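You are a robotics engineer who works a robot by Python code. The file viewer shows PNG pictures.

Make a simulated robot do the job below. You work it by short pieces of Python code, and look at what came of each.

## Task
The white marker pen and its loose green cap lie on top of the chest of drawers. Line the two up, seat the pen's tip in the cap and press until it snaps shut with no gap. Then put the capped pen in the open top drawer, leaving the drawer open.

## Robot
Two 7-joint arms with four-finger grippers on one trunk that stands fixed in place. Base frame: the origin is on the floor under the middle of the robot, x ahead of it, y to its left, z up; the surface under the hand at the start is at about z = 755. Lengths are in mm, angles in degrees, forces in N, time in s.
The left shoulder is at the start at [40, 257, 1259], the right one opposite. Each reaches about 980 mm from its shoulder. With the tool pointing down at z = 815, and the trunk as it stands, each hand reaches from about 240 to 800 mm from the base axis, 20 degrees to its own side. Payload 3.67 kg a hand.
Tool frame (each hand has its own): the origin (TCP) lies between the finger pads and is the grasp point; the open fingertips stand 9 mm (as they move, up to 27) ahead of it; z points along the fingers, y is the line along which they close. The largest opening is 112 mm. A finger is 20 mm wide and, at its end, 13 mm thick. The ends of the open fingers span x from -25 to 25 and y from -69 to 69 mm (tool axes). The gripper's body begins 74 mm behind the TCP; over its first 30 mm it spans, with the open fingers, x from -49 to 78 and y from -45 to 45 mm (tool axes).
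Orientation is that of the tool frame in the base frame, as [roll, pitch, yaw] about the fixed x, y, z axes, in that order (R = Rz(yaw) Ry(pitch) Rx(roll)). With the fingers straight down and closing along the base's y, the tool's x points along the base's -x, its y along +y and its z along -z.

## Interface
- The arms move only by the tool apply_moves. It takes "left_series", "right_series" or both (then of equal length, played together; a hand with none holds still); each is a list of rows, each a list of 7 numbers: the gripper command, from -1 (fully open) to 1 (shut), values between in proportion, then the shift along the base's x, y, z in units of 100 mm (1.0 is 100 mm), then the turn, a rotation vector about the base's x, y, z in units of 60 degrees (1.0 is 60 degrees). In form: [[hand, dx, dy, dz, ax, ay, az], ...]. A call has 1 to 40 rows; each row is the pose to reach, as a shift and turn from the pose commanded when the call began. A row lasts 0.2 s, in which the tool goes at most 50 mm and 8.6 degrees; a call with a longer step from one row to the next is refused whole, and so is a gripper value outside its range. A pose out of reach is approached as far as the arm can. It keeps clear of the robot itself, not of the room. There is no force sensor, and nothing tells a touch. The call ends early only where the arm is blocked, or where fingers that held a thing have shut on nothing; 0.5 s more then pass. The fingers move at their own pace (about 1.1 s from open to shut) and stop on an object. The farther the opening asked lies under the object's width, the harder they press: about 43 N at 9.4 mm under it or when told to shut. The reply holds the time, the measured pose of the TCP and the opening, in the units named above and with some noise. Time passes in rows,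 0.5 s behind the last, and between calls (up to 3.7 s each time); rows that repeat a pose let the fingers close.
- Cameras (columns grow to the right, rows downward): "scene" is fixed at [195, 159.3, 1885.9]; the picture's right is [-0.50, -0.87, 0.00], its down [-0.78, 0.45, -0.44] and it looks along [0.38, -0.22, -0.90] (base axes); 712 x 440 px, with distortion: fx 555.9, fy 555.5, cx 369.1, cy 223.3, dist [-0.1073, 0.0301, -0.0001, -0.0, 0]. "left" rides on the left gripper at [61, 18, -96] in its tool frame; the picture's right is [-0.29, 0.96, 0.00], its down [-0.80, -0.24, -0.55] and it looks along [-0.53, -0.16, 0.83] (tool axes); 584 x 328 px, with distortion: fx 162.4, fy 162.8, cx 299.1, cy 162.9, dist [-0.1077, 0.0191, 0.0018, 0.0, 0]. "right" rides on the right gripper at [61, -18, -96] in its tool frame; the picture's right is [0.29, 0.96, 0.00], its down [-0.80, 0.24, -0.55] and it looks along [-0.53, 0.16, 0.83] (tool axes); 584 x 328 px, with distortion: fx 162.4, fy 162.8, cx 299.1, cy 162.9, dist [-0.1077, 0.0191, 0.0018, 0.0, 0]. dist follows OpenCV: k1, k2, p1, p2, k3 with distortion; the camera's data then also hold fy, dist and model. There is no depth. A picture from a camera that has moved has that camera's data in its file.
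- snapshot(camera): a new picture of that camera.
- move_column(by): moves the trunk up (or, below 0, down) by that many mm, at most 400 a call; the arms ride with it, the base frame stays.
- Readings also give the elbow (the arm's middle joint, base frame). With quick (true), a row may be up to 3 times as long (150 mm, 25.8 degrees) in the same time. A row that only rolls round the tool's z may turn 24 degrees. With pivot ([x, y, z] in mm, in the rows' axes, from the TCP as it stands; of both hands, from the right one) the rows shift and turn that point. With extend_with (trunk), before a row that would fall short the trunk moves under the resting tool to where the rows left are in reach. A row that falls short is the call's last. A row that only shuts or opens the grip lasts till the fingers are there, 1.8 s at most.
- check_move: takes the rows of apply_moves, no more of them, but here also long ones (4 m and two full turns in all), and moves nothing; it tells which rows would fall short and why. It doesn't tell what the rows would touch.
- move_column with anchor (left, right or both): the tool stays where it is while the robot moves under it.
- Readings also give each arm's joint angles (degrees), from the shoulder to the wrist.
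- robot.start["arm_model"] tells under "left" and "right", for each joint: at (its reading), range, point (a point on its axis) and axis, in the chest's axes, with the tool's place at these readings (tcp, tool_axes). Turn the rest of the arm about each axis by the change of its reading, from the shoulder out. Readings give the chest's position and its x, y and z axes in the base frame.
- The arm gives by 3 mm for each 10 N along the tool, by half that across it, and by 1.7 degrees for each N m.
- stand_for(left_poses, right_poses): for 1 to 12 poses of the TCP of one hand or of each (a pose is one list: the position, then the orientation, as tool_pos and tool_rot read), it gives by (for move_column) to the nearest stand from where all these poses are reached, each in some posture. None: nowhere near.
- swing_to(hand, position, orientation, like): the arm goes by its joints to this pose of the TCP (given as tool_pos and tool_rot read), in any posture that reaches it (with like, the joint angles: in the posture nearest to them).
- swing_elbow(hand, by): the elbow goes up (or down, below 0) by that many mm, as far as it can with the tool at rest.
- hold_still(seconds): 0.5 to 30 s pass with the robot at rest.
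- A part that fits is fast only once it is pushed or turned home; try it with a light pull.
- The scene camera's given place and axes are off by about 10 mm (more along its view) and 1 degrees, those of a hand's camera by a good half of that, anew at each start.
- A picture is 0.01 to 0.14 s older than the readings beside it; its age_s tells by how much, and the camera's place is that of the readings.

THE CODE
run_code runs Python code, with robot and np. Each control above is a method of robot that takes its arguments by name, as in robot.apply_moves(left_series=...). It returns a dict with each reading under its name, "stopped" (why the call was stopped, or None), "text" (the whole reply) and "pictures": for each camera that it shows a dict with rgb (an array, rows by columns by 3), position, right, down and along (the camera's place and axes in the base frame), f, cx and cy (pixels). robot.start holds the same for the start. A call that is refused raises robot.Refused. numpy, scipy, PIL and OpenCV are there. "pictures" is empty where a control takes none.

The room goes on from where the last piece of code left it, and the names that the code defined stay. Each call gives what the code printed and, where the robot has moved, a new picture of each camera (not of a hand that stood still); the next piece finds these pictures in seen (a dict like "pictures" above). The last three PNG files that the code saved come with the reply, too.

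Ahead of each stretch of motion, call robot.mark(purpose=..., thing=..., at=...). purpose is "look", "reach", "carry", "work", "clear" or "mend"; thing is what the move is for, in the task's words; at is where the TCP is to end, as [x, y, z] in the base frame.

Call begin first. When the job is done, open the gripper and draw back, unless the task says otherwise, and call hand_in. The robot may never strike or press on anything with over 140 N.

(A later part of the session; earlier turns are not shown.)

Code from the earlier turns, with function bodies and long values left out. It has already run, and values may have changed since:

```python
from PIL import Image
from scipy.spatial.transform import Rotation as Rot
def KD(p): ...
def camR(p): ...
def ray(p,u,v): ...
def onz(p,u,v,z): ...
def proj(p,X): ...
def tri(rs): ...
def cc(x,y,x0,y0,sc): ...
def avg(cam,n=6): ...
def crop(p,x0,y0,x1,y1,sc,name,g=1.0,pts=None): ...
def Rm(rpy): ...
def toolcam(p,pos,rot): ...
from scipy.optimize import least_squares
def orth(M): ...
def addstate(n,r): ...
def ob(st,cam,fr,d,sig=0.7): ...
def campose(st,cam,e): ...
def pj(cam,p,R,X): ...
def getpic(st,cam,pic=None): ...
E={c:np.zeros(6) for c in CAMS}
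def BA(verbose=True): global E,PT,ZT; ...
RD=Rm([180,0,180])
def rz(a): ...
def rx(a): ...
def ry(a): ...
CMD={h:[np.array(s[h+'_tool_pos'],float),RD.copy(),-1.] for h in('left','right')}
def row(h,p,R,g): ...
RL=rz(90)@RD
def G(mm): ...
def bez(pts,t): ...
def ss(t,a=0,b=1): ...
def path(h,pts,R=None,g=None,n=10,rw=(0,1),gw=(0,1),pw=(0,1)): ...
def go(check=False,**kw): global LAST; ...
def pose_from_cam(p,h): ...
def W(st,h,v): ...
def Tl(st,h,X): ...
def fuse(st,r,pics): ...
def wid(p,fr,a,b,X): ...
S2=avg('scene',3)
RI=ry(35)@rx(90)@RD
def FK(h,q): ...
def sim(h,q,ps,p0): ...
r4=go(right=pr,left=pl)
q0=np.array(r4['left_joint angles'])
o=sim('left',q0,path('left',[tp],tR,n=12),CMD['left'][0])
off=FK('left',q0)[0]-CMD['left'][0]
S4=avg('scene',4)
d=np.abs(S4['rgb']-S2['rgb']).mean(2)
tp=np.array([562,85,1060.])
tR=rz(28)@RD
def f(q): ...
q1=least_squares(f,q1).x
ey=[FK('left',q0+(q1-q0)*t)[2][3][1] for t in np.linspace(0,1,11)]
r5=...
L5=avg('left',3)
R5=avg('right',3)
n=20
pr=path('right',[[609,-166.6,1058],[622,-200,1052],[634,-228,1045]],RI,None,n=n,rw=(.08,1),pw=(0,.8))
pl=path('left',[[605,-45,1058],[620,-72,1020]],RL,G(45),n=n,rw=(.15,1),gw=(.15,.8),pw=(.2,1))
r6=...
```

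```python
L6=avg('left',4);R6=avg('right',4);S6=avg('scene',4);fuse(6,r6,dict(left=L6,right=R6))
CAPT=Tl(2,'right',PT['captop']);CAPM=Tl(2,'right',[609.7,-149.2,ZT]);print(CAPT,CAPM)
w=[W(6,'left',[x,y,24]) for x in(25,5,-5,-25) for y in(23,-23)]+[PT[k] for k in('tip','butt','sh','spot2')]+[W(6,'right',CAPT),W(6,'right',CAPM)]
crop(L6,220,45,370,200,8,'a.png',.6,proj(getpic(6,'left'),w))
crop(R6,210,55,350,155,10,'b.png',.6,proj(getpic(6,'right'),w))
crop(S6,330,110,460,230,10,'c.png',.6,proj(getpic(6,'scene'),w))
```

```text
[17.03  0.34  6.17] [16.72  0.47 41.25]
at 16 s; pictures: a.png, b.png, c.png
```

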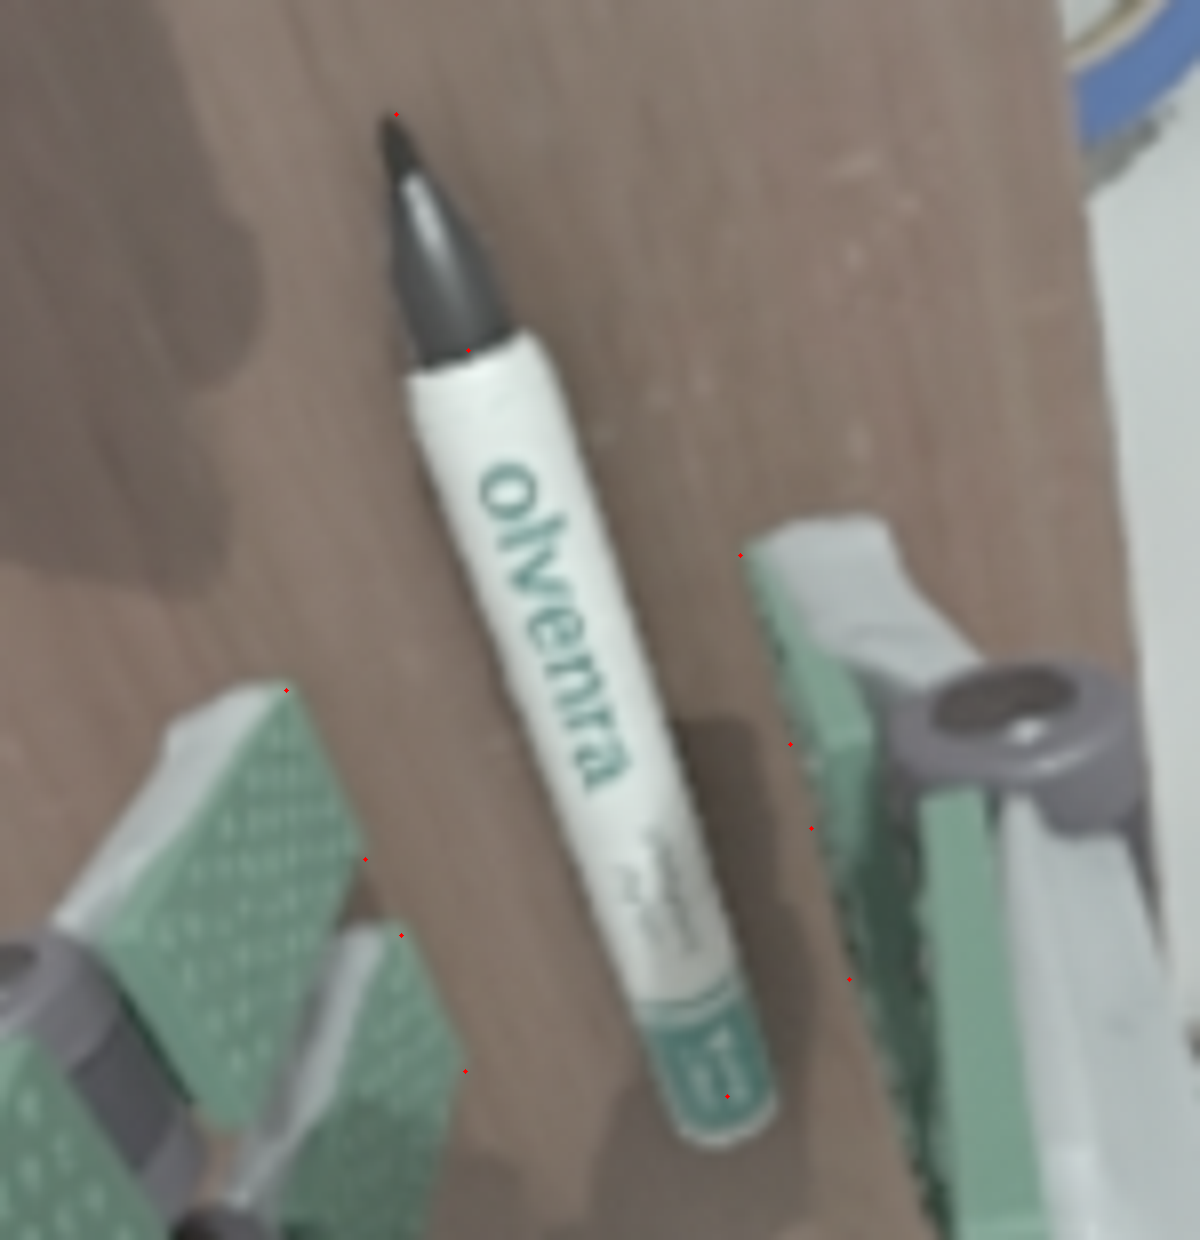

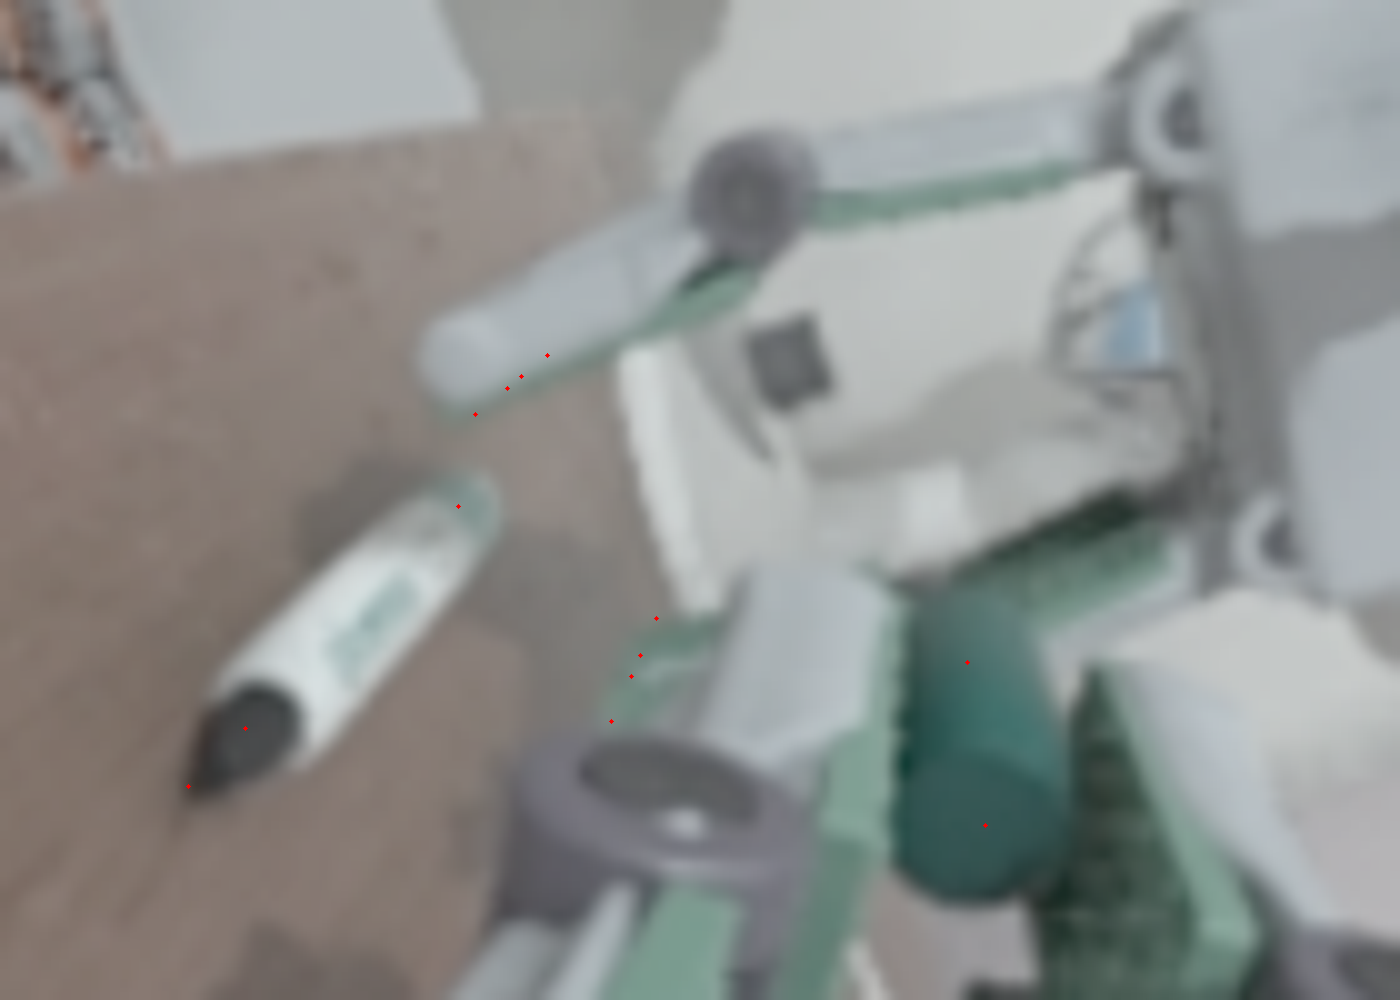

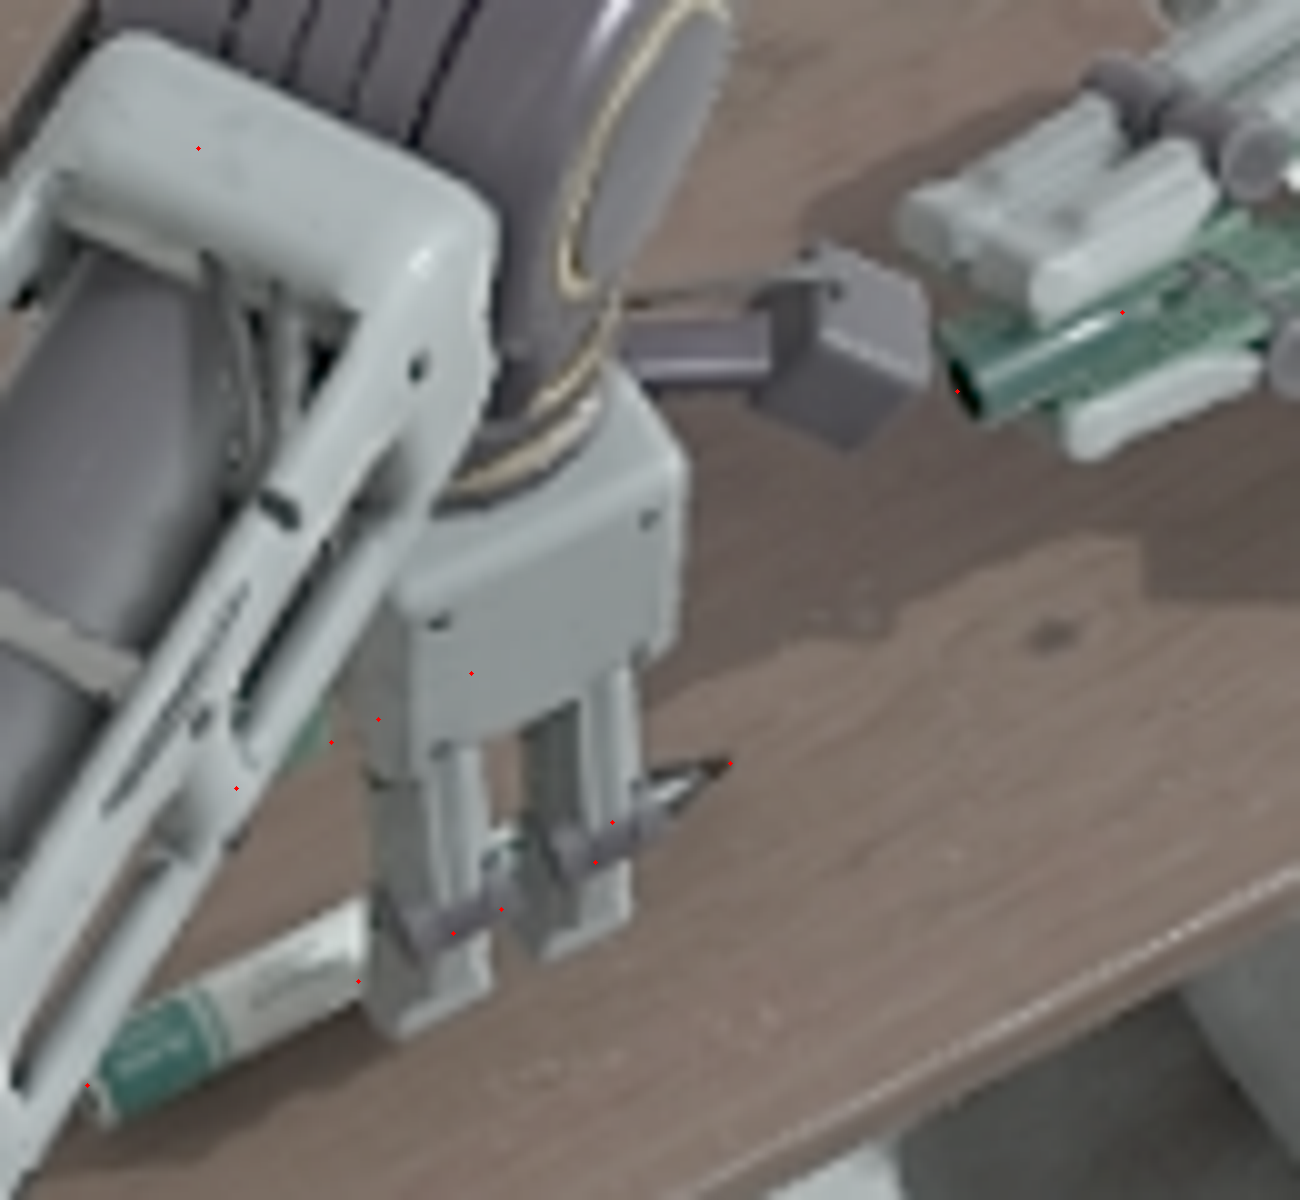

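```python
ob(6,'left',(220,45,8),dict(tip=(389,113),sh=(468,358),butt=(724,1098)),.5)
ob(6,'right',(210,55,10),dict(tip=(190,793),sh=(258,727)),.5)
ob(6,'scene',(330,110,10),dict(tip=(731,762),spot=(1052,635)),.5)
ob(5,'left',(90,85,8),dict(tip=(328,385),butt=(1094,510)),.6)
BA(False);print(E,ZT,[PT[k] for k in('tip','sh','butt','captop')])
pl=path('left',[[620.3,-72,978.5]],None,G(34),n=6)
pl+=[pl[-1],(pl[-1][0],pl[-1][1],1.0)]
if abs(PT['sh'][2]-957)<2.5 and go(True,left=pl):
    robot.mark(purpose='reach',thing='white marker pen',at=[620,-72,978])
    r7=go(left=pl)
    L7=avg('left',4);R7=avg('right',4);fuse(7,r7,dict(left=L7,right=R7))
    w=[W(7,'left',[x,y,26]) for x in(25,5,-5,-25) for y in(8.5,-8.5)]+[PT[k] for k in('tip','butt','sh')]
    crop(L7,210,0,370,200,6,'a.png',.6,proj(getpic(7,'left'),w))
    crop(R7,210,55,350,155,10,'b.png',.6,proj(getpic(7,'right'),w))
```

```text
{'scene': array([-1.99, 12.62, 12.3 , -0.52, -0.15,  0.01]), 'left': array([ 1.38,  5.7 ,  1.08, -0.11,  0.22,  0.01]), 'right': array([-1.58, -0.65, -0.28,  0.4 , -0.02,  0.02])} 947.8919269728339 [array([ 619.65, -143.17,  957.22]), array([ 620.65, -117.05,  956.05]), array([620.3 ,  -1.96, 956.96]), array([ 609.76, -149.03,  982.92])]
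left_series max step 9.991001781507082 6.36110936292703e-15
every row is in reach
None
clock: 18.3
left_tool_pos: [620.2, -72.2, 978.1]
left_tool_rot: [179.8, 0.2, -90.2]
left_finger_gap: 15.9
left_joint angles: [74.8, 4.8, -75.3, 66.7, 70.5, -95.9, 148.8]
left_elbow: [382.7, 255.0, 1173.9]
right_tool_pos: [634.7, -227.3, 1044.9]
right_tool_rot: [90.2, -35.1, 179.9]
right_finger_gap: 16.2
right_joint angles: [51.4, 51.2, -58.9, 70.2, -19.7, 76.1, -153.7]
right_elbow: [238.5, -512.6, 1122.2]
left joints allow a turn about the tool's z of: [320.0, -20.0]
trunk travel left (down, up): [-380.0, 134.0]
chest position: [7.4, -2.9, 1257.1]
chest axes: [[1.0, 0.0, -0.0054], [0.0, 1.0, 0.0019], [0.0054, -0.0019, 1.0]]
left cmd [620.3 -72.  978.5] err [-0.1 -0.2 -0.4] [ 0.2  0.2 -0.2]
at 18 s; pictures: scene, left, a.png, b.png
```

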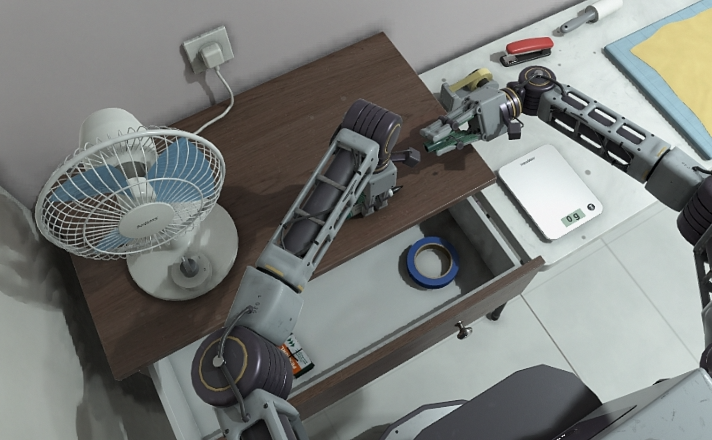

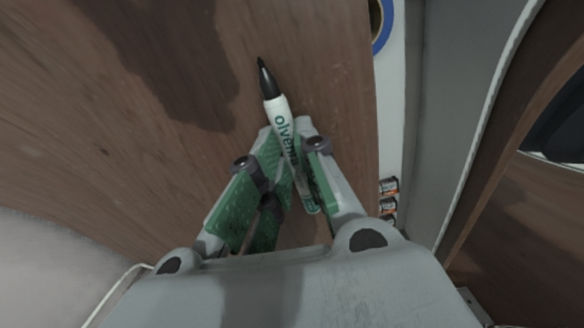

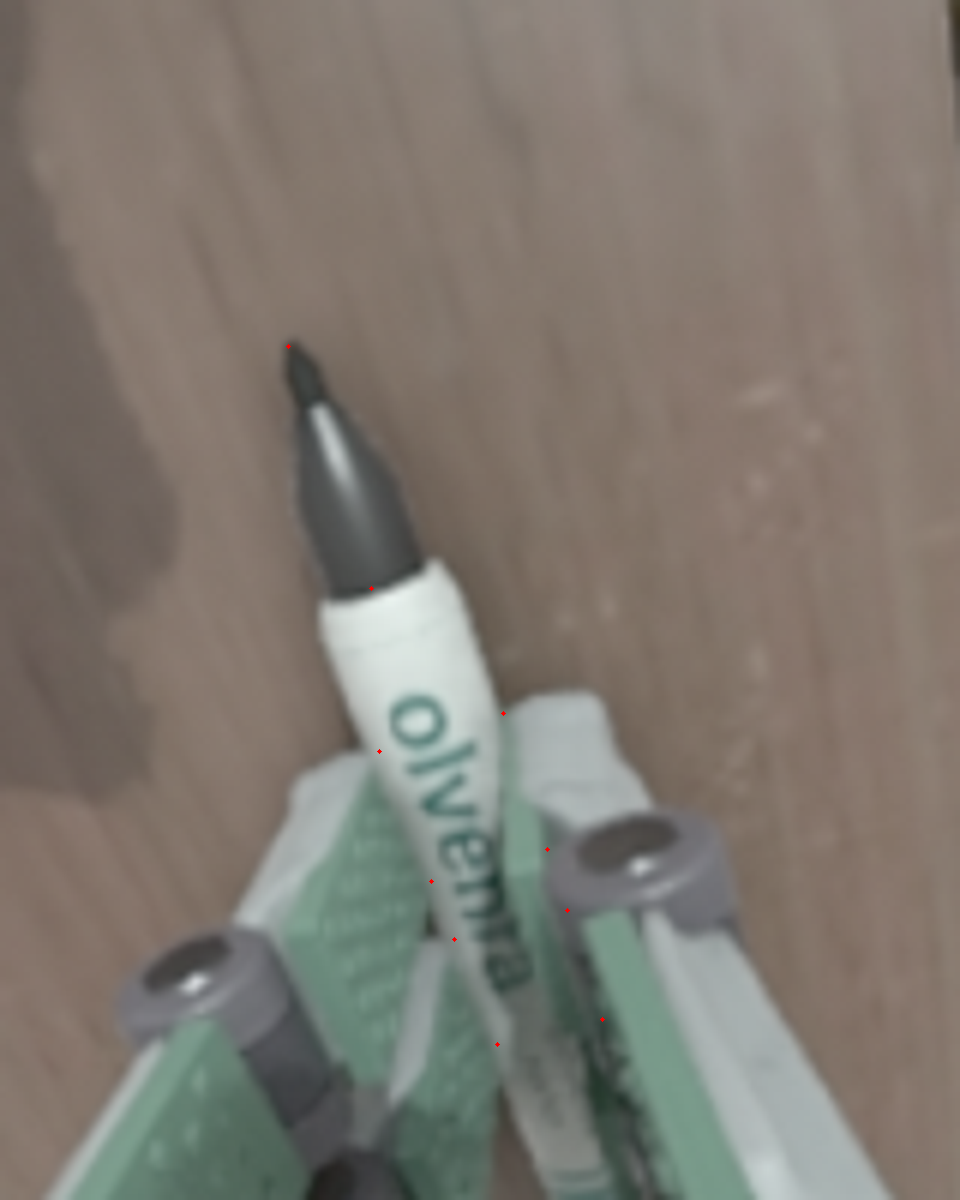

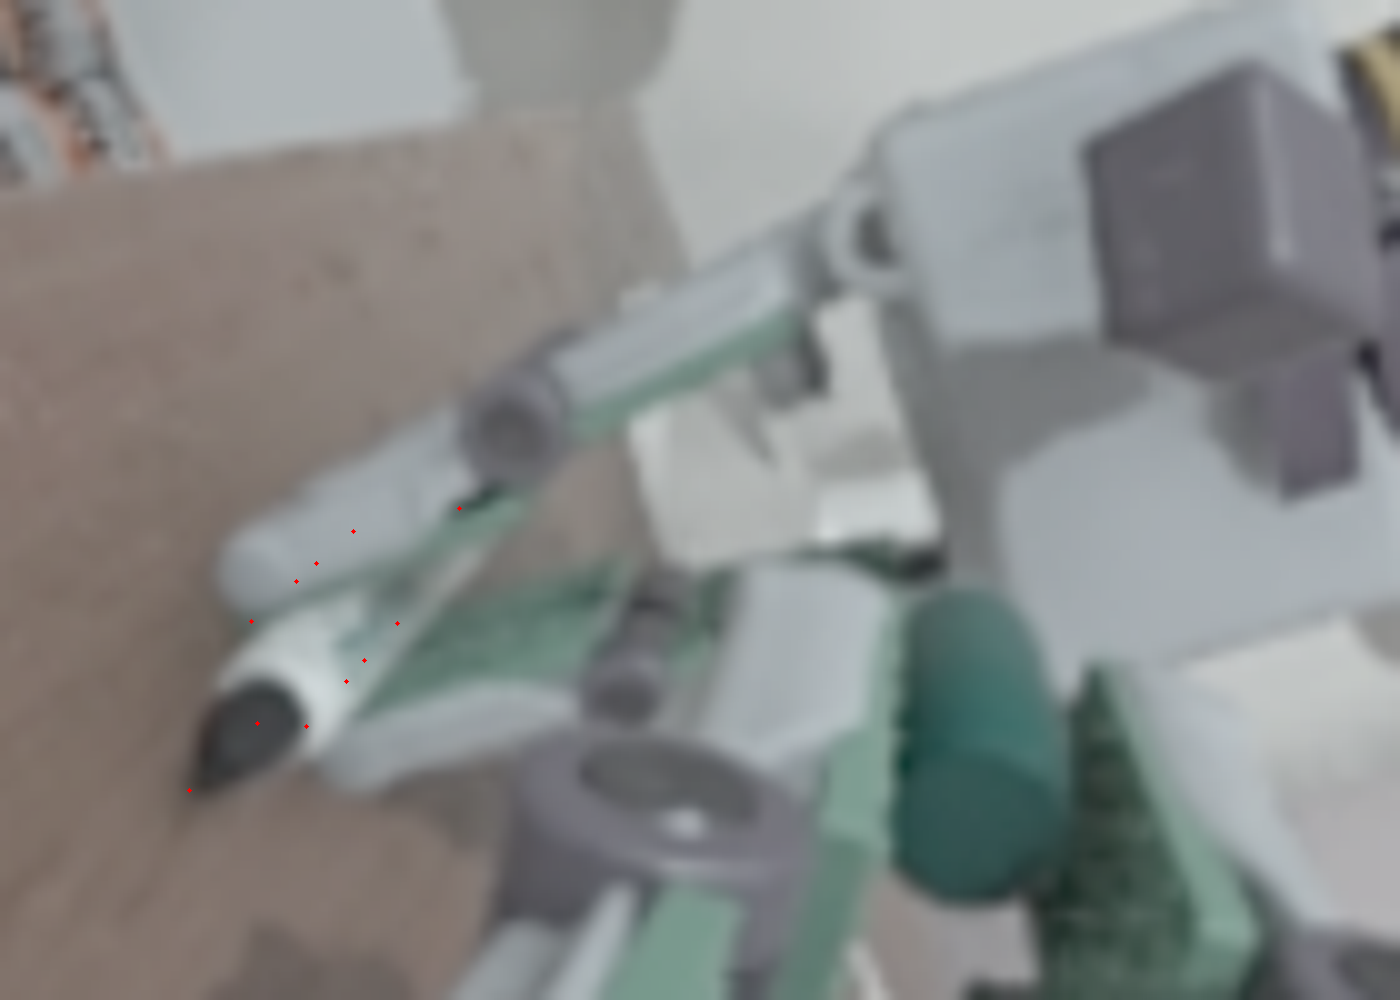

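```python
TIP=Tl(7,'left',PT['tip']);SH=Tl(7,'left',PT['sh']);BUTT=Tl(7,'left',PT['butt']);print(TIP,SH,BUTT)
m=W(6,'right',CAPM);print(m)
n=10
pl=path('left',[[620.3+m[0]-620.1,-72,978.5+m[2]-957]],n=n)
pr=path('right',[[634,-228+(-150.2-m[1]),1045]],n=n,pw=(.3,1))
if go(True,left=pl,right=pr):
    robot.mark(purpose='carry',thing='white marker pen, lined up with the green cap',at=list(pl[-1][0]))
    r8=go(left=pl,right=pr)
def look(st,r,n=4):
    global Lc,Rc,Sc
    Lc=avg('left',n);Rc=avg('right',n);Sc=avg('scene',n);fuse(st,r,dict(left=Lc,right=Rc));PICS[st]=(Lc,Rc,Sc)
    w=[W(st,'left',v) for v in(TIP,SH,BUTT)]+[W(st,'right',CAPT),W(st,'right',CAPM)];print(np.array(w))
    crop(Lc,195,0,325,130,10,'a.png',.6,proj(getpic(st,'left'),w))
    crop(Rc,270,70,345,150,15,'b.png',.6,proj(getpic(st,'right'),w))
    crop(Sc,350,120,450,200,13,'c.png',.6,proj(getpic(st,'scene'),w))
PICS={}
look(8,r8)
```

```text
[71.14 -0.24 21.05] [45.03 -1.16 22.36] [-70.07  -0.43  22.06]
[ 620.66 -185.98 1054.12]
left_series max step 14.373469937532876 6.36110936292703e-15
right_series max step 7.6158629758051575 1.1595919180399405e-14
every row is in reach
None
clock: 20.6
left_tool_pos: [619.6, -73.1, 1074.2]
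left_tool_rot: [179.8, 0.3, -90.1]
left_finger_gap: 15.9
left_joint angles: [81.5, 4.1, -71.1, 67.2, 74.5, -103.4, 149.7]
left_elbow: [393.6, 253.8, 1215.0]
right_tool_pos: [635.1, -191.6, 1045.6]
right_tool_rot: [90.2, -35.2, 179.9]
right_finger_gap: 16.2
right_joint angles: [51.2, 49.3, -59.0, 72.7, -21.0, 72.0, -152.8]
right_elbow: [244.1, -504.3, 1117.3]
left joints allow a turn about the tool's z of: [320.0, -20.0]
right joints allow a turn about the tool's z of: [350.0, -20.0]
trunk travel left (down, up): [-380.0, 134.0]
chest position: [7.4, -2.7, 1256.9]
chest axes: [[1.0, 0.0, -0.0054], [0.0, 1.0, 0.0017], [0.0054, -0.0017, 1.0]]
left cmd [ 620.86  -72.   1075.62] err [-1.26 -1.1  -1.42] [ 0.3  0.2 -0.1]
right cmd [ 634.   -192.22 1045.  ] err [1.1  0.62 0.6 ] [-0.16  0.2   0.02]
[[ 619.55 -143.24 1053.31]
 [ 620.53 -117.12 1052.15]
 [ 620.11   -2.03 1053.07]
 [ 621.92 -184.42 1054.66]
 [ 622.24 -149.34 1054.46]]
at 21 s; pictures: scene, right, left, a.png, b.png, c.png
```

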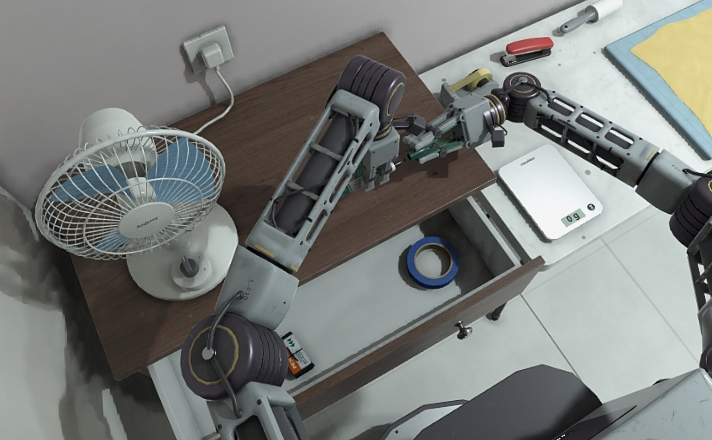

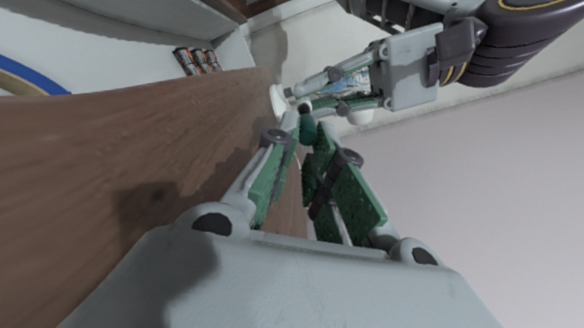

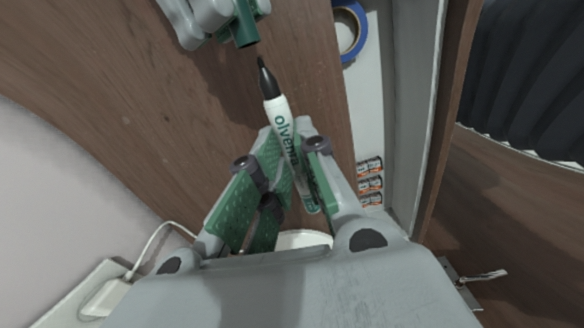

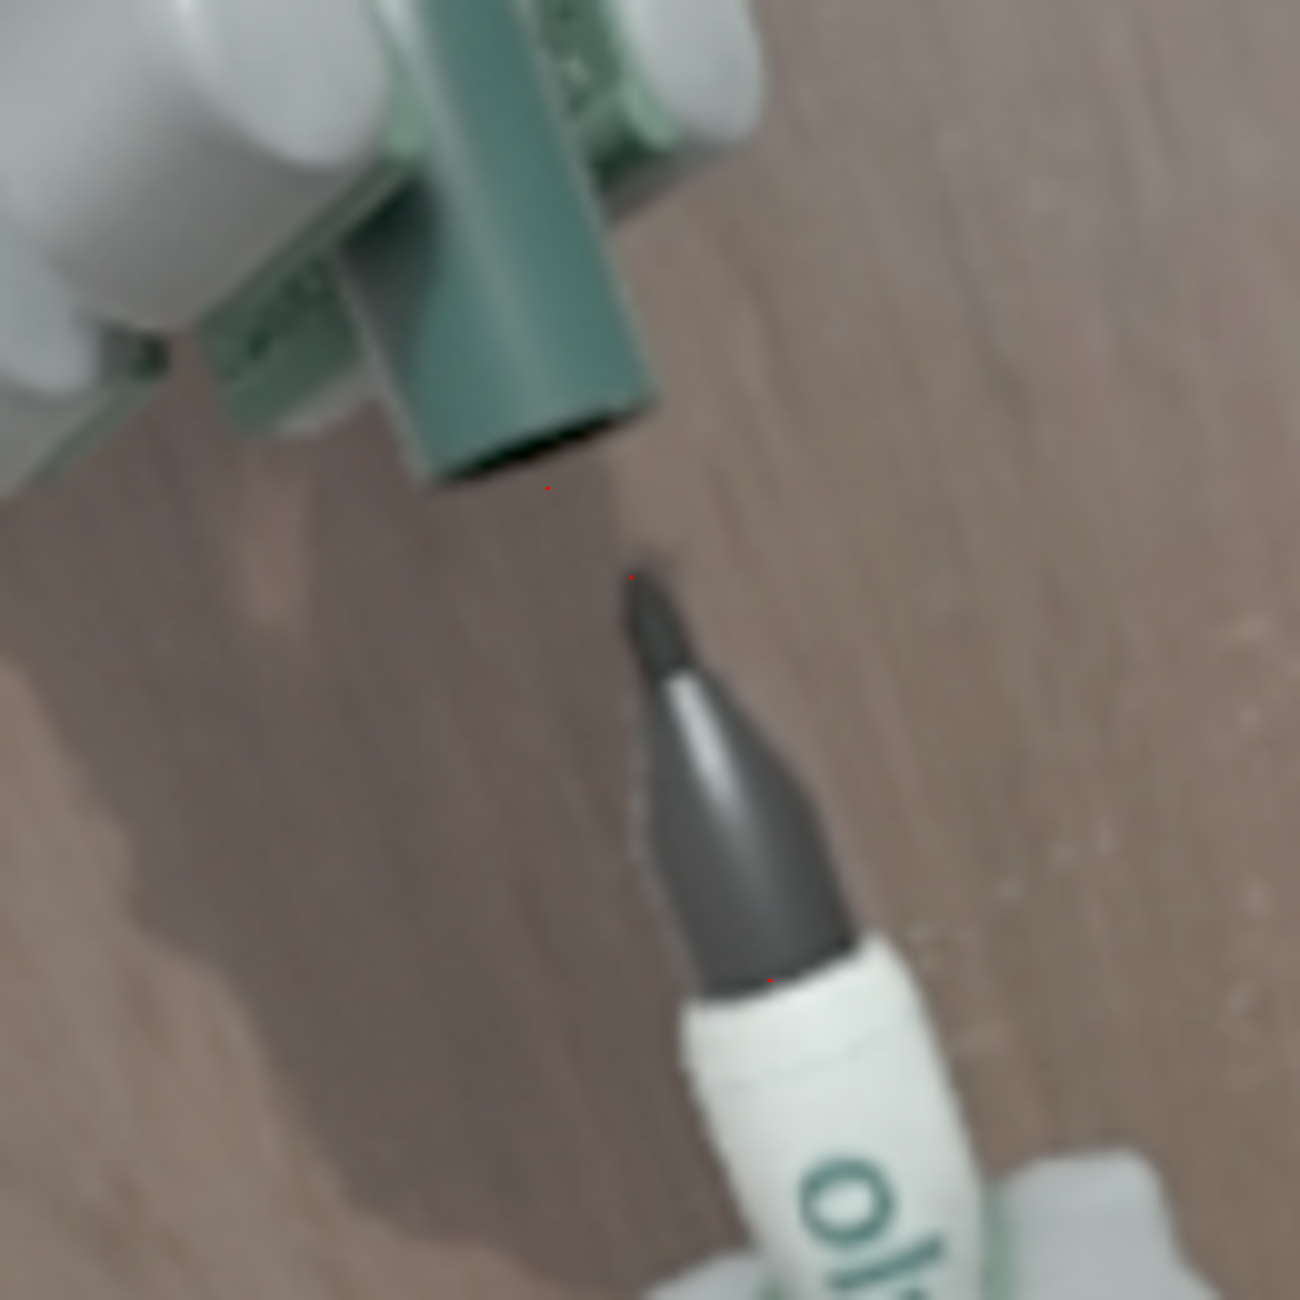

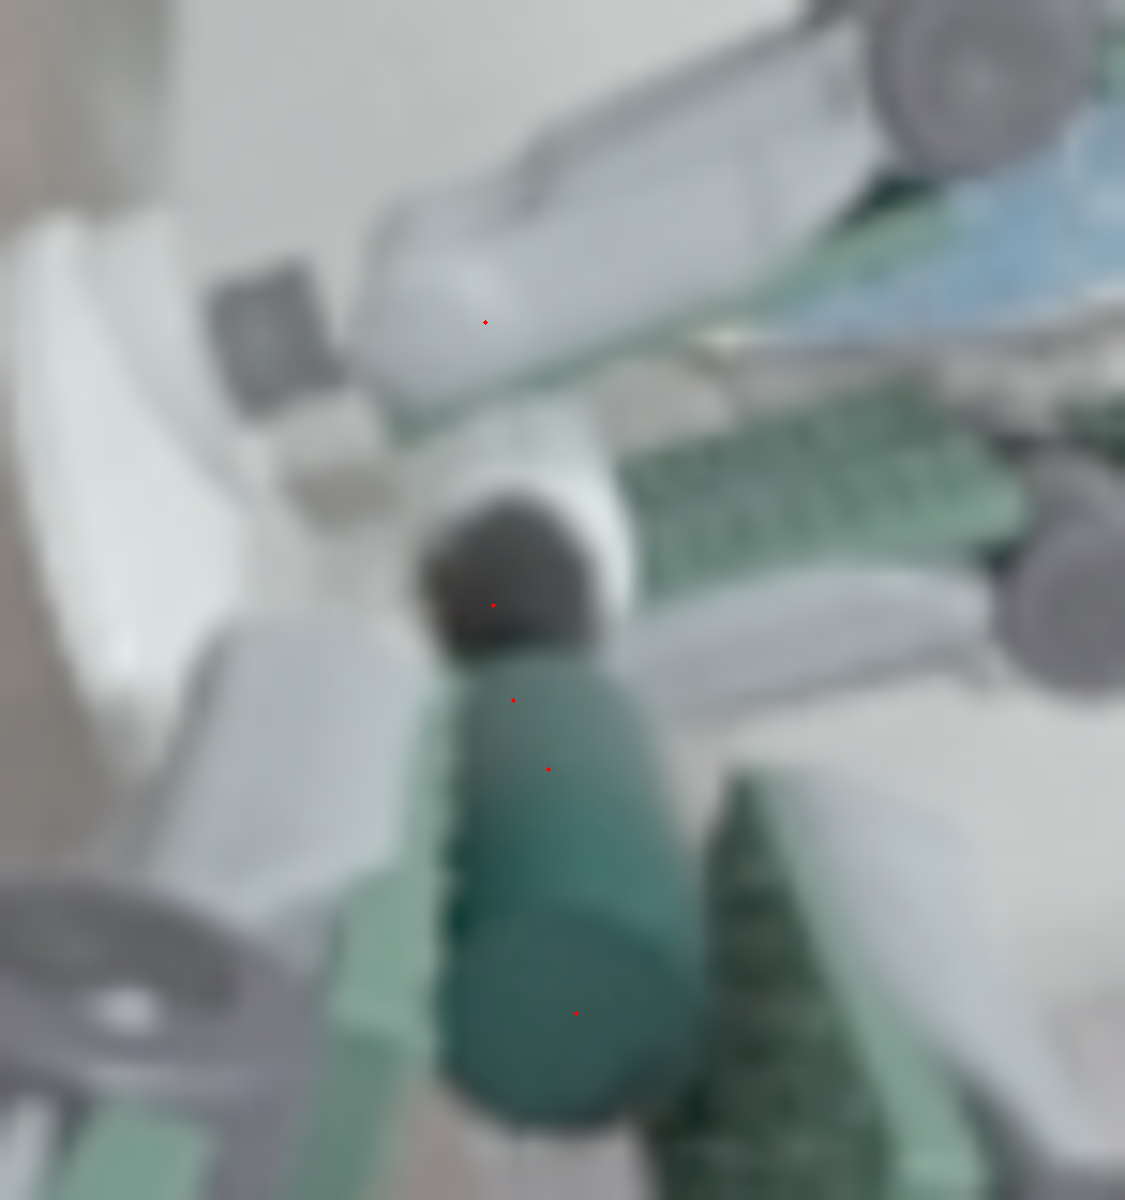

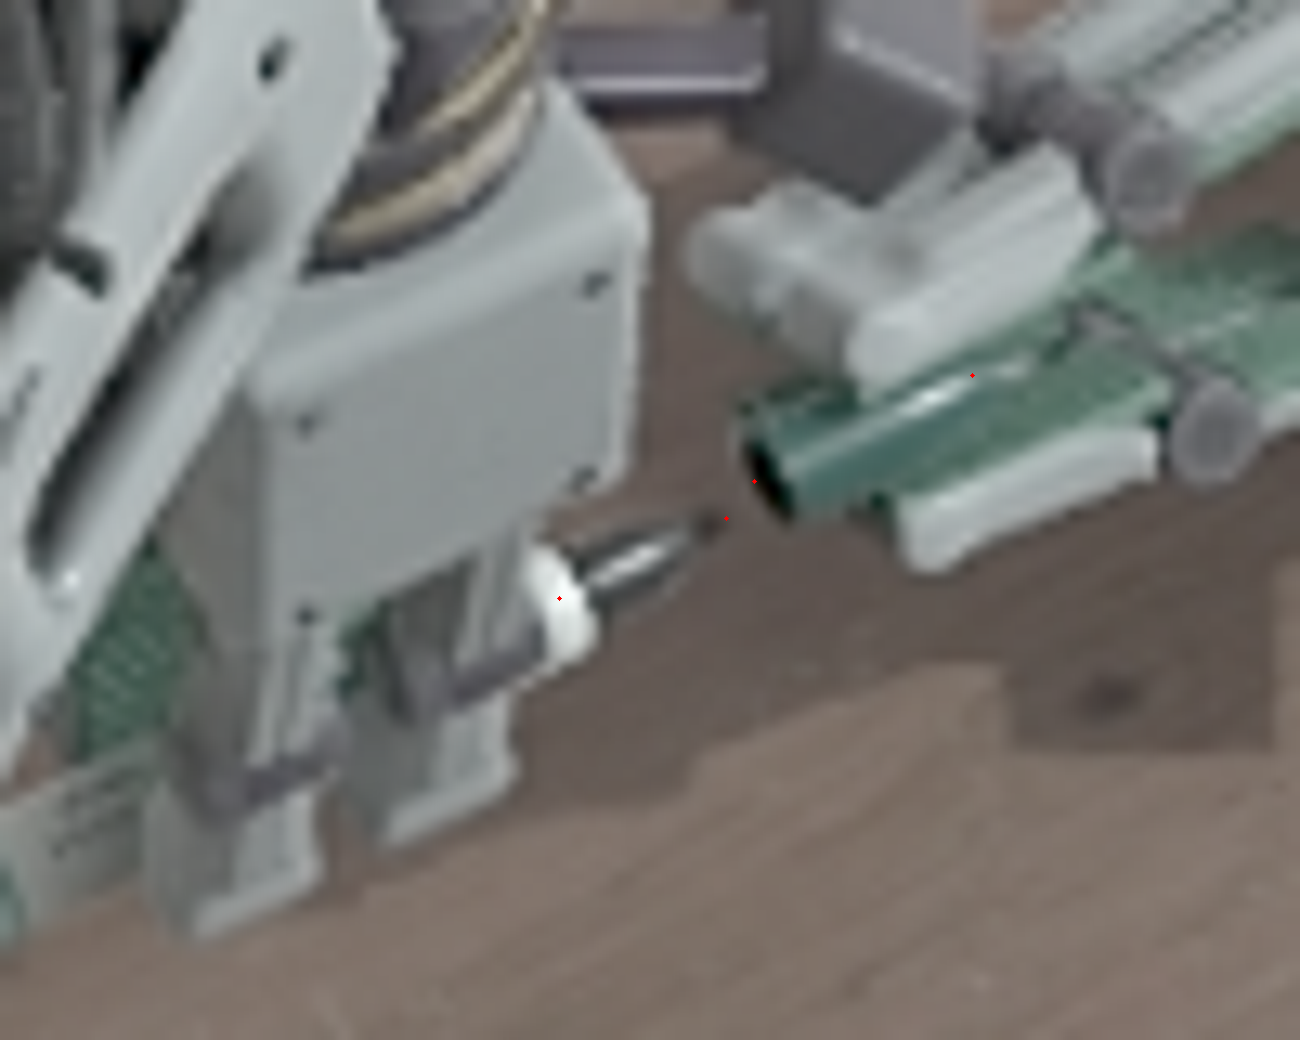

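```python
FR={'left':(195,0,10),'right':(270,70,15),'scene':(350,120,13)}
def lateral(st,d,ref):
    A=[];b=[]
    for cam,pts in d.items():
        p=getpic(st,cam);o=p['position'];v=(ref-o)[[0,2]];D=np.linalg.norm(v);v/=D;nrm=np.array([-v[1],v[0]])
        off={}
        for k,xy in pts.items():
            dd=ray(p,*cc(*xy,*FR[cam]))[1][[0,2]];off[k]=round(float(D*(dd@nrm)/(dd@v)),2)
        print(cam,nrm,round(D),off)
d8={'left':dict(capback=(473,232),mouth=(543,444),tip=(636,570),sh=(780,972)),'right':dict(captop=(570,1020),mouth=(546,757),sh=(513,578)),'scene':dict(mouth=(768,472),tip=(722,520),sh=(572,592))}
lateral(8,d8,np.array([620,-143,1053.3]))
for k in('mouth','tip','sh'):print(k,tri([ray(getpic(8,c),*cc(*d8[c][k],*FR[c])) for c in d8 if k in d8[c]]))
print('cap width left',wid(getpic(8,'left'),FR['left'],(427,483),(659,403),W(8,'right',CAPM)),'neck',wid(getpic(8,'left'),FR['left'],(697,992),(860,935),W(8,'left',SH)))
print('cap width right',wid(getpic(8,'right'),FR['right'],(437,1015),(703,1020),W(8,'right',CAPT)))
```

```text
left [0.98 0.2 ] 119 {'capback': 1.14, 'mouth': 1.7, 'tip': -0.93, 'sh': -0.65}
right [0.24 0.97] 45 {'captop': 1.42, 'mouth': 1.53, 'sh': 0.5}
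scene [0.89 0.45] 947 {'mouth': 2.76, 'tip': -0.35, 'sh': -0.11}
mouth (array([ 621.44, -151.35, 1055.  ]), [0.2, 0.6, 0.7])
tip (array([ 619.53, -143.16, 1052.71]), [0.5, 0.5])
sh (array([ 619.1 , -118.06, 1054.32]), [0.3, 0.3, 0.4])
cap width left 14.65420003842801 neck 11.992066085201236
cap width right 12.146442275291458
at 21 s; pictures: none, as the robot has not moved
```

```python
p0=CMD['right'][0]
pr=path('right',[p0+[-2.4,4,-.6],p0+[-2.4,16,-.6]],n=5)
if go(True,right=pr):
    robot.mark(purpose='work',thing="seat the pen's tip in the green cap",at=list(pr[-1][0]))
    r9=go(right=pr);look(9,r9)
```

```text
right_series max step 5.055043516486208 7.34113349010623e-15
every row is in reach
None
clock: 21.9
left_tool_pos: [619.6, -73.1, 1073.9]
left_tool_rot: [179.8, 0.3, -90.1]
left_finger_gap: 15.9
left_joint angles: [81.5, 4.1, -71.1, 67.2, 74.5, -103.4, 149.7]
left_elbow: [393.6, 253.8, 1215.0]
right_tool_pos: [633.3, -176.5, 1045.0]
right_tool_rot: [90.1, -35.1, 179.8]
right_finger_gap: 16.2
right_joint angles: [50.8, 48.8, -59.0, 74.3, -21.4, 70.1, -152.4]
right_elbow: [244.6, -504.5, 1111.8]
right joints allow a turn about the tool's z of: [360.0, -30.0]
trunk travel left (down, up): [-380.0, 134.0]
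chest position: [7.5, -2.6, 1256.9]
chest axes: [[1.0, 0.0, -0.0054], [0.0, 1.0, 0.0017], [0.0054, -0.0017, 1.0]]
right cmd [ 631.6  -176.22 1044.4 ] err [ 1.7  -0.28  0.6 ] [-0.08  0.1  -0.14]
[[ 619.54 -143.22 1052.96]
 [ 620.52 -117.1  1051.8 ]
 [ 620.11   -2.01 1052.74]
 [ 619.42 -169.31 1054.11]
 [ 619.78 -134.23 1053.95]]
at 22 s; pictures: scene, right, a.png, b.png, c.png
```

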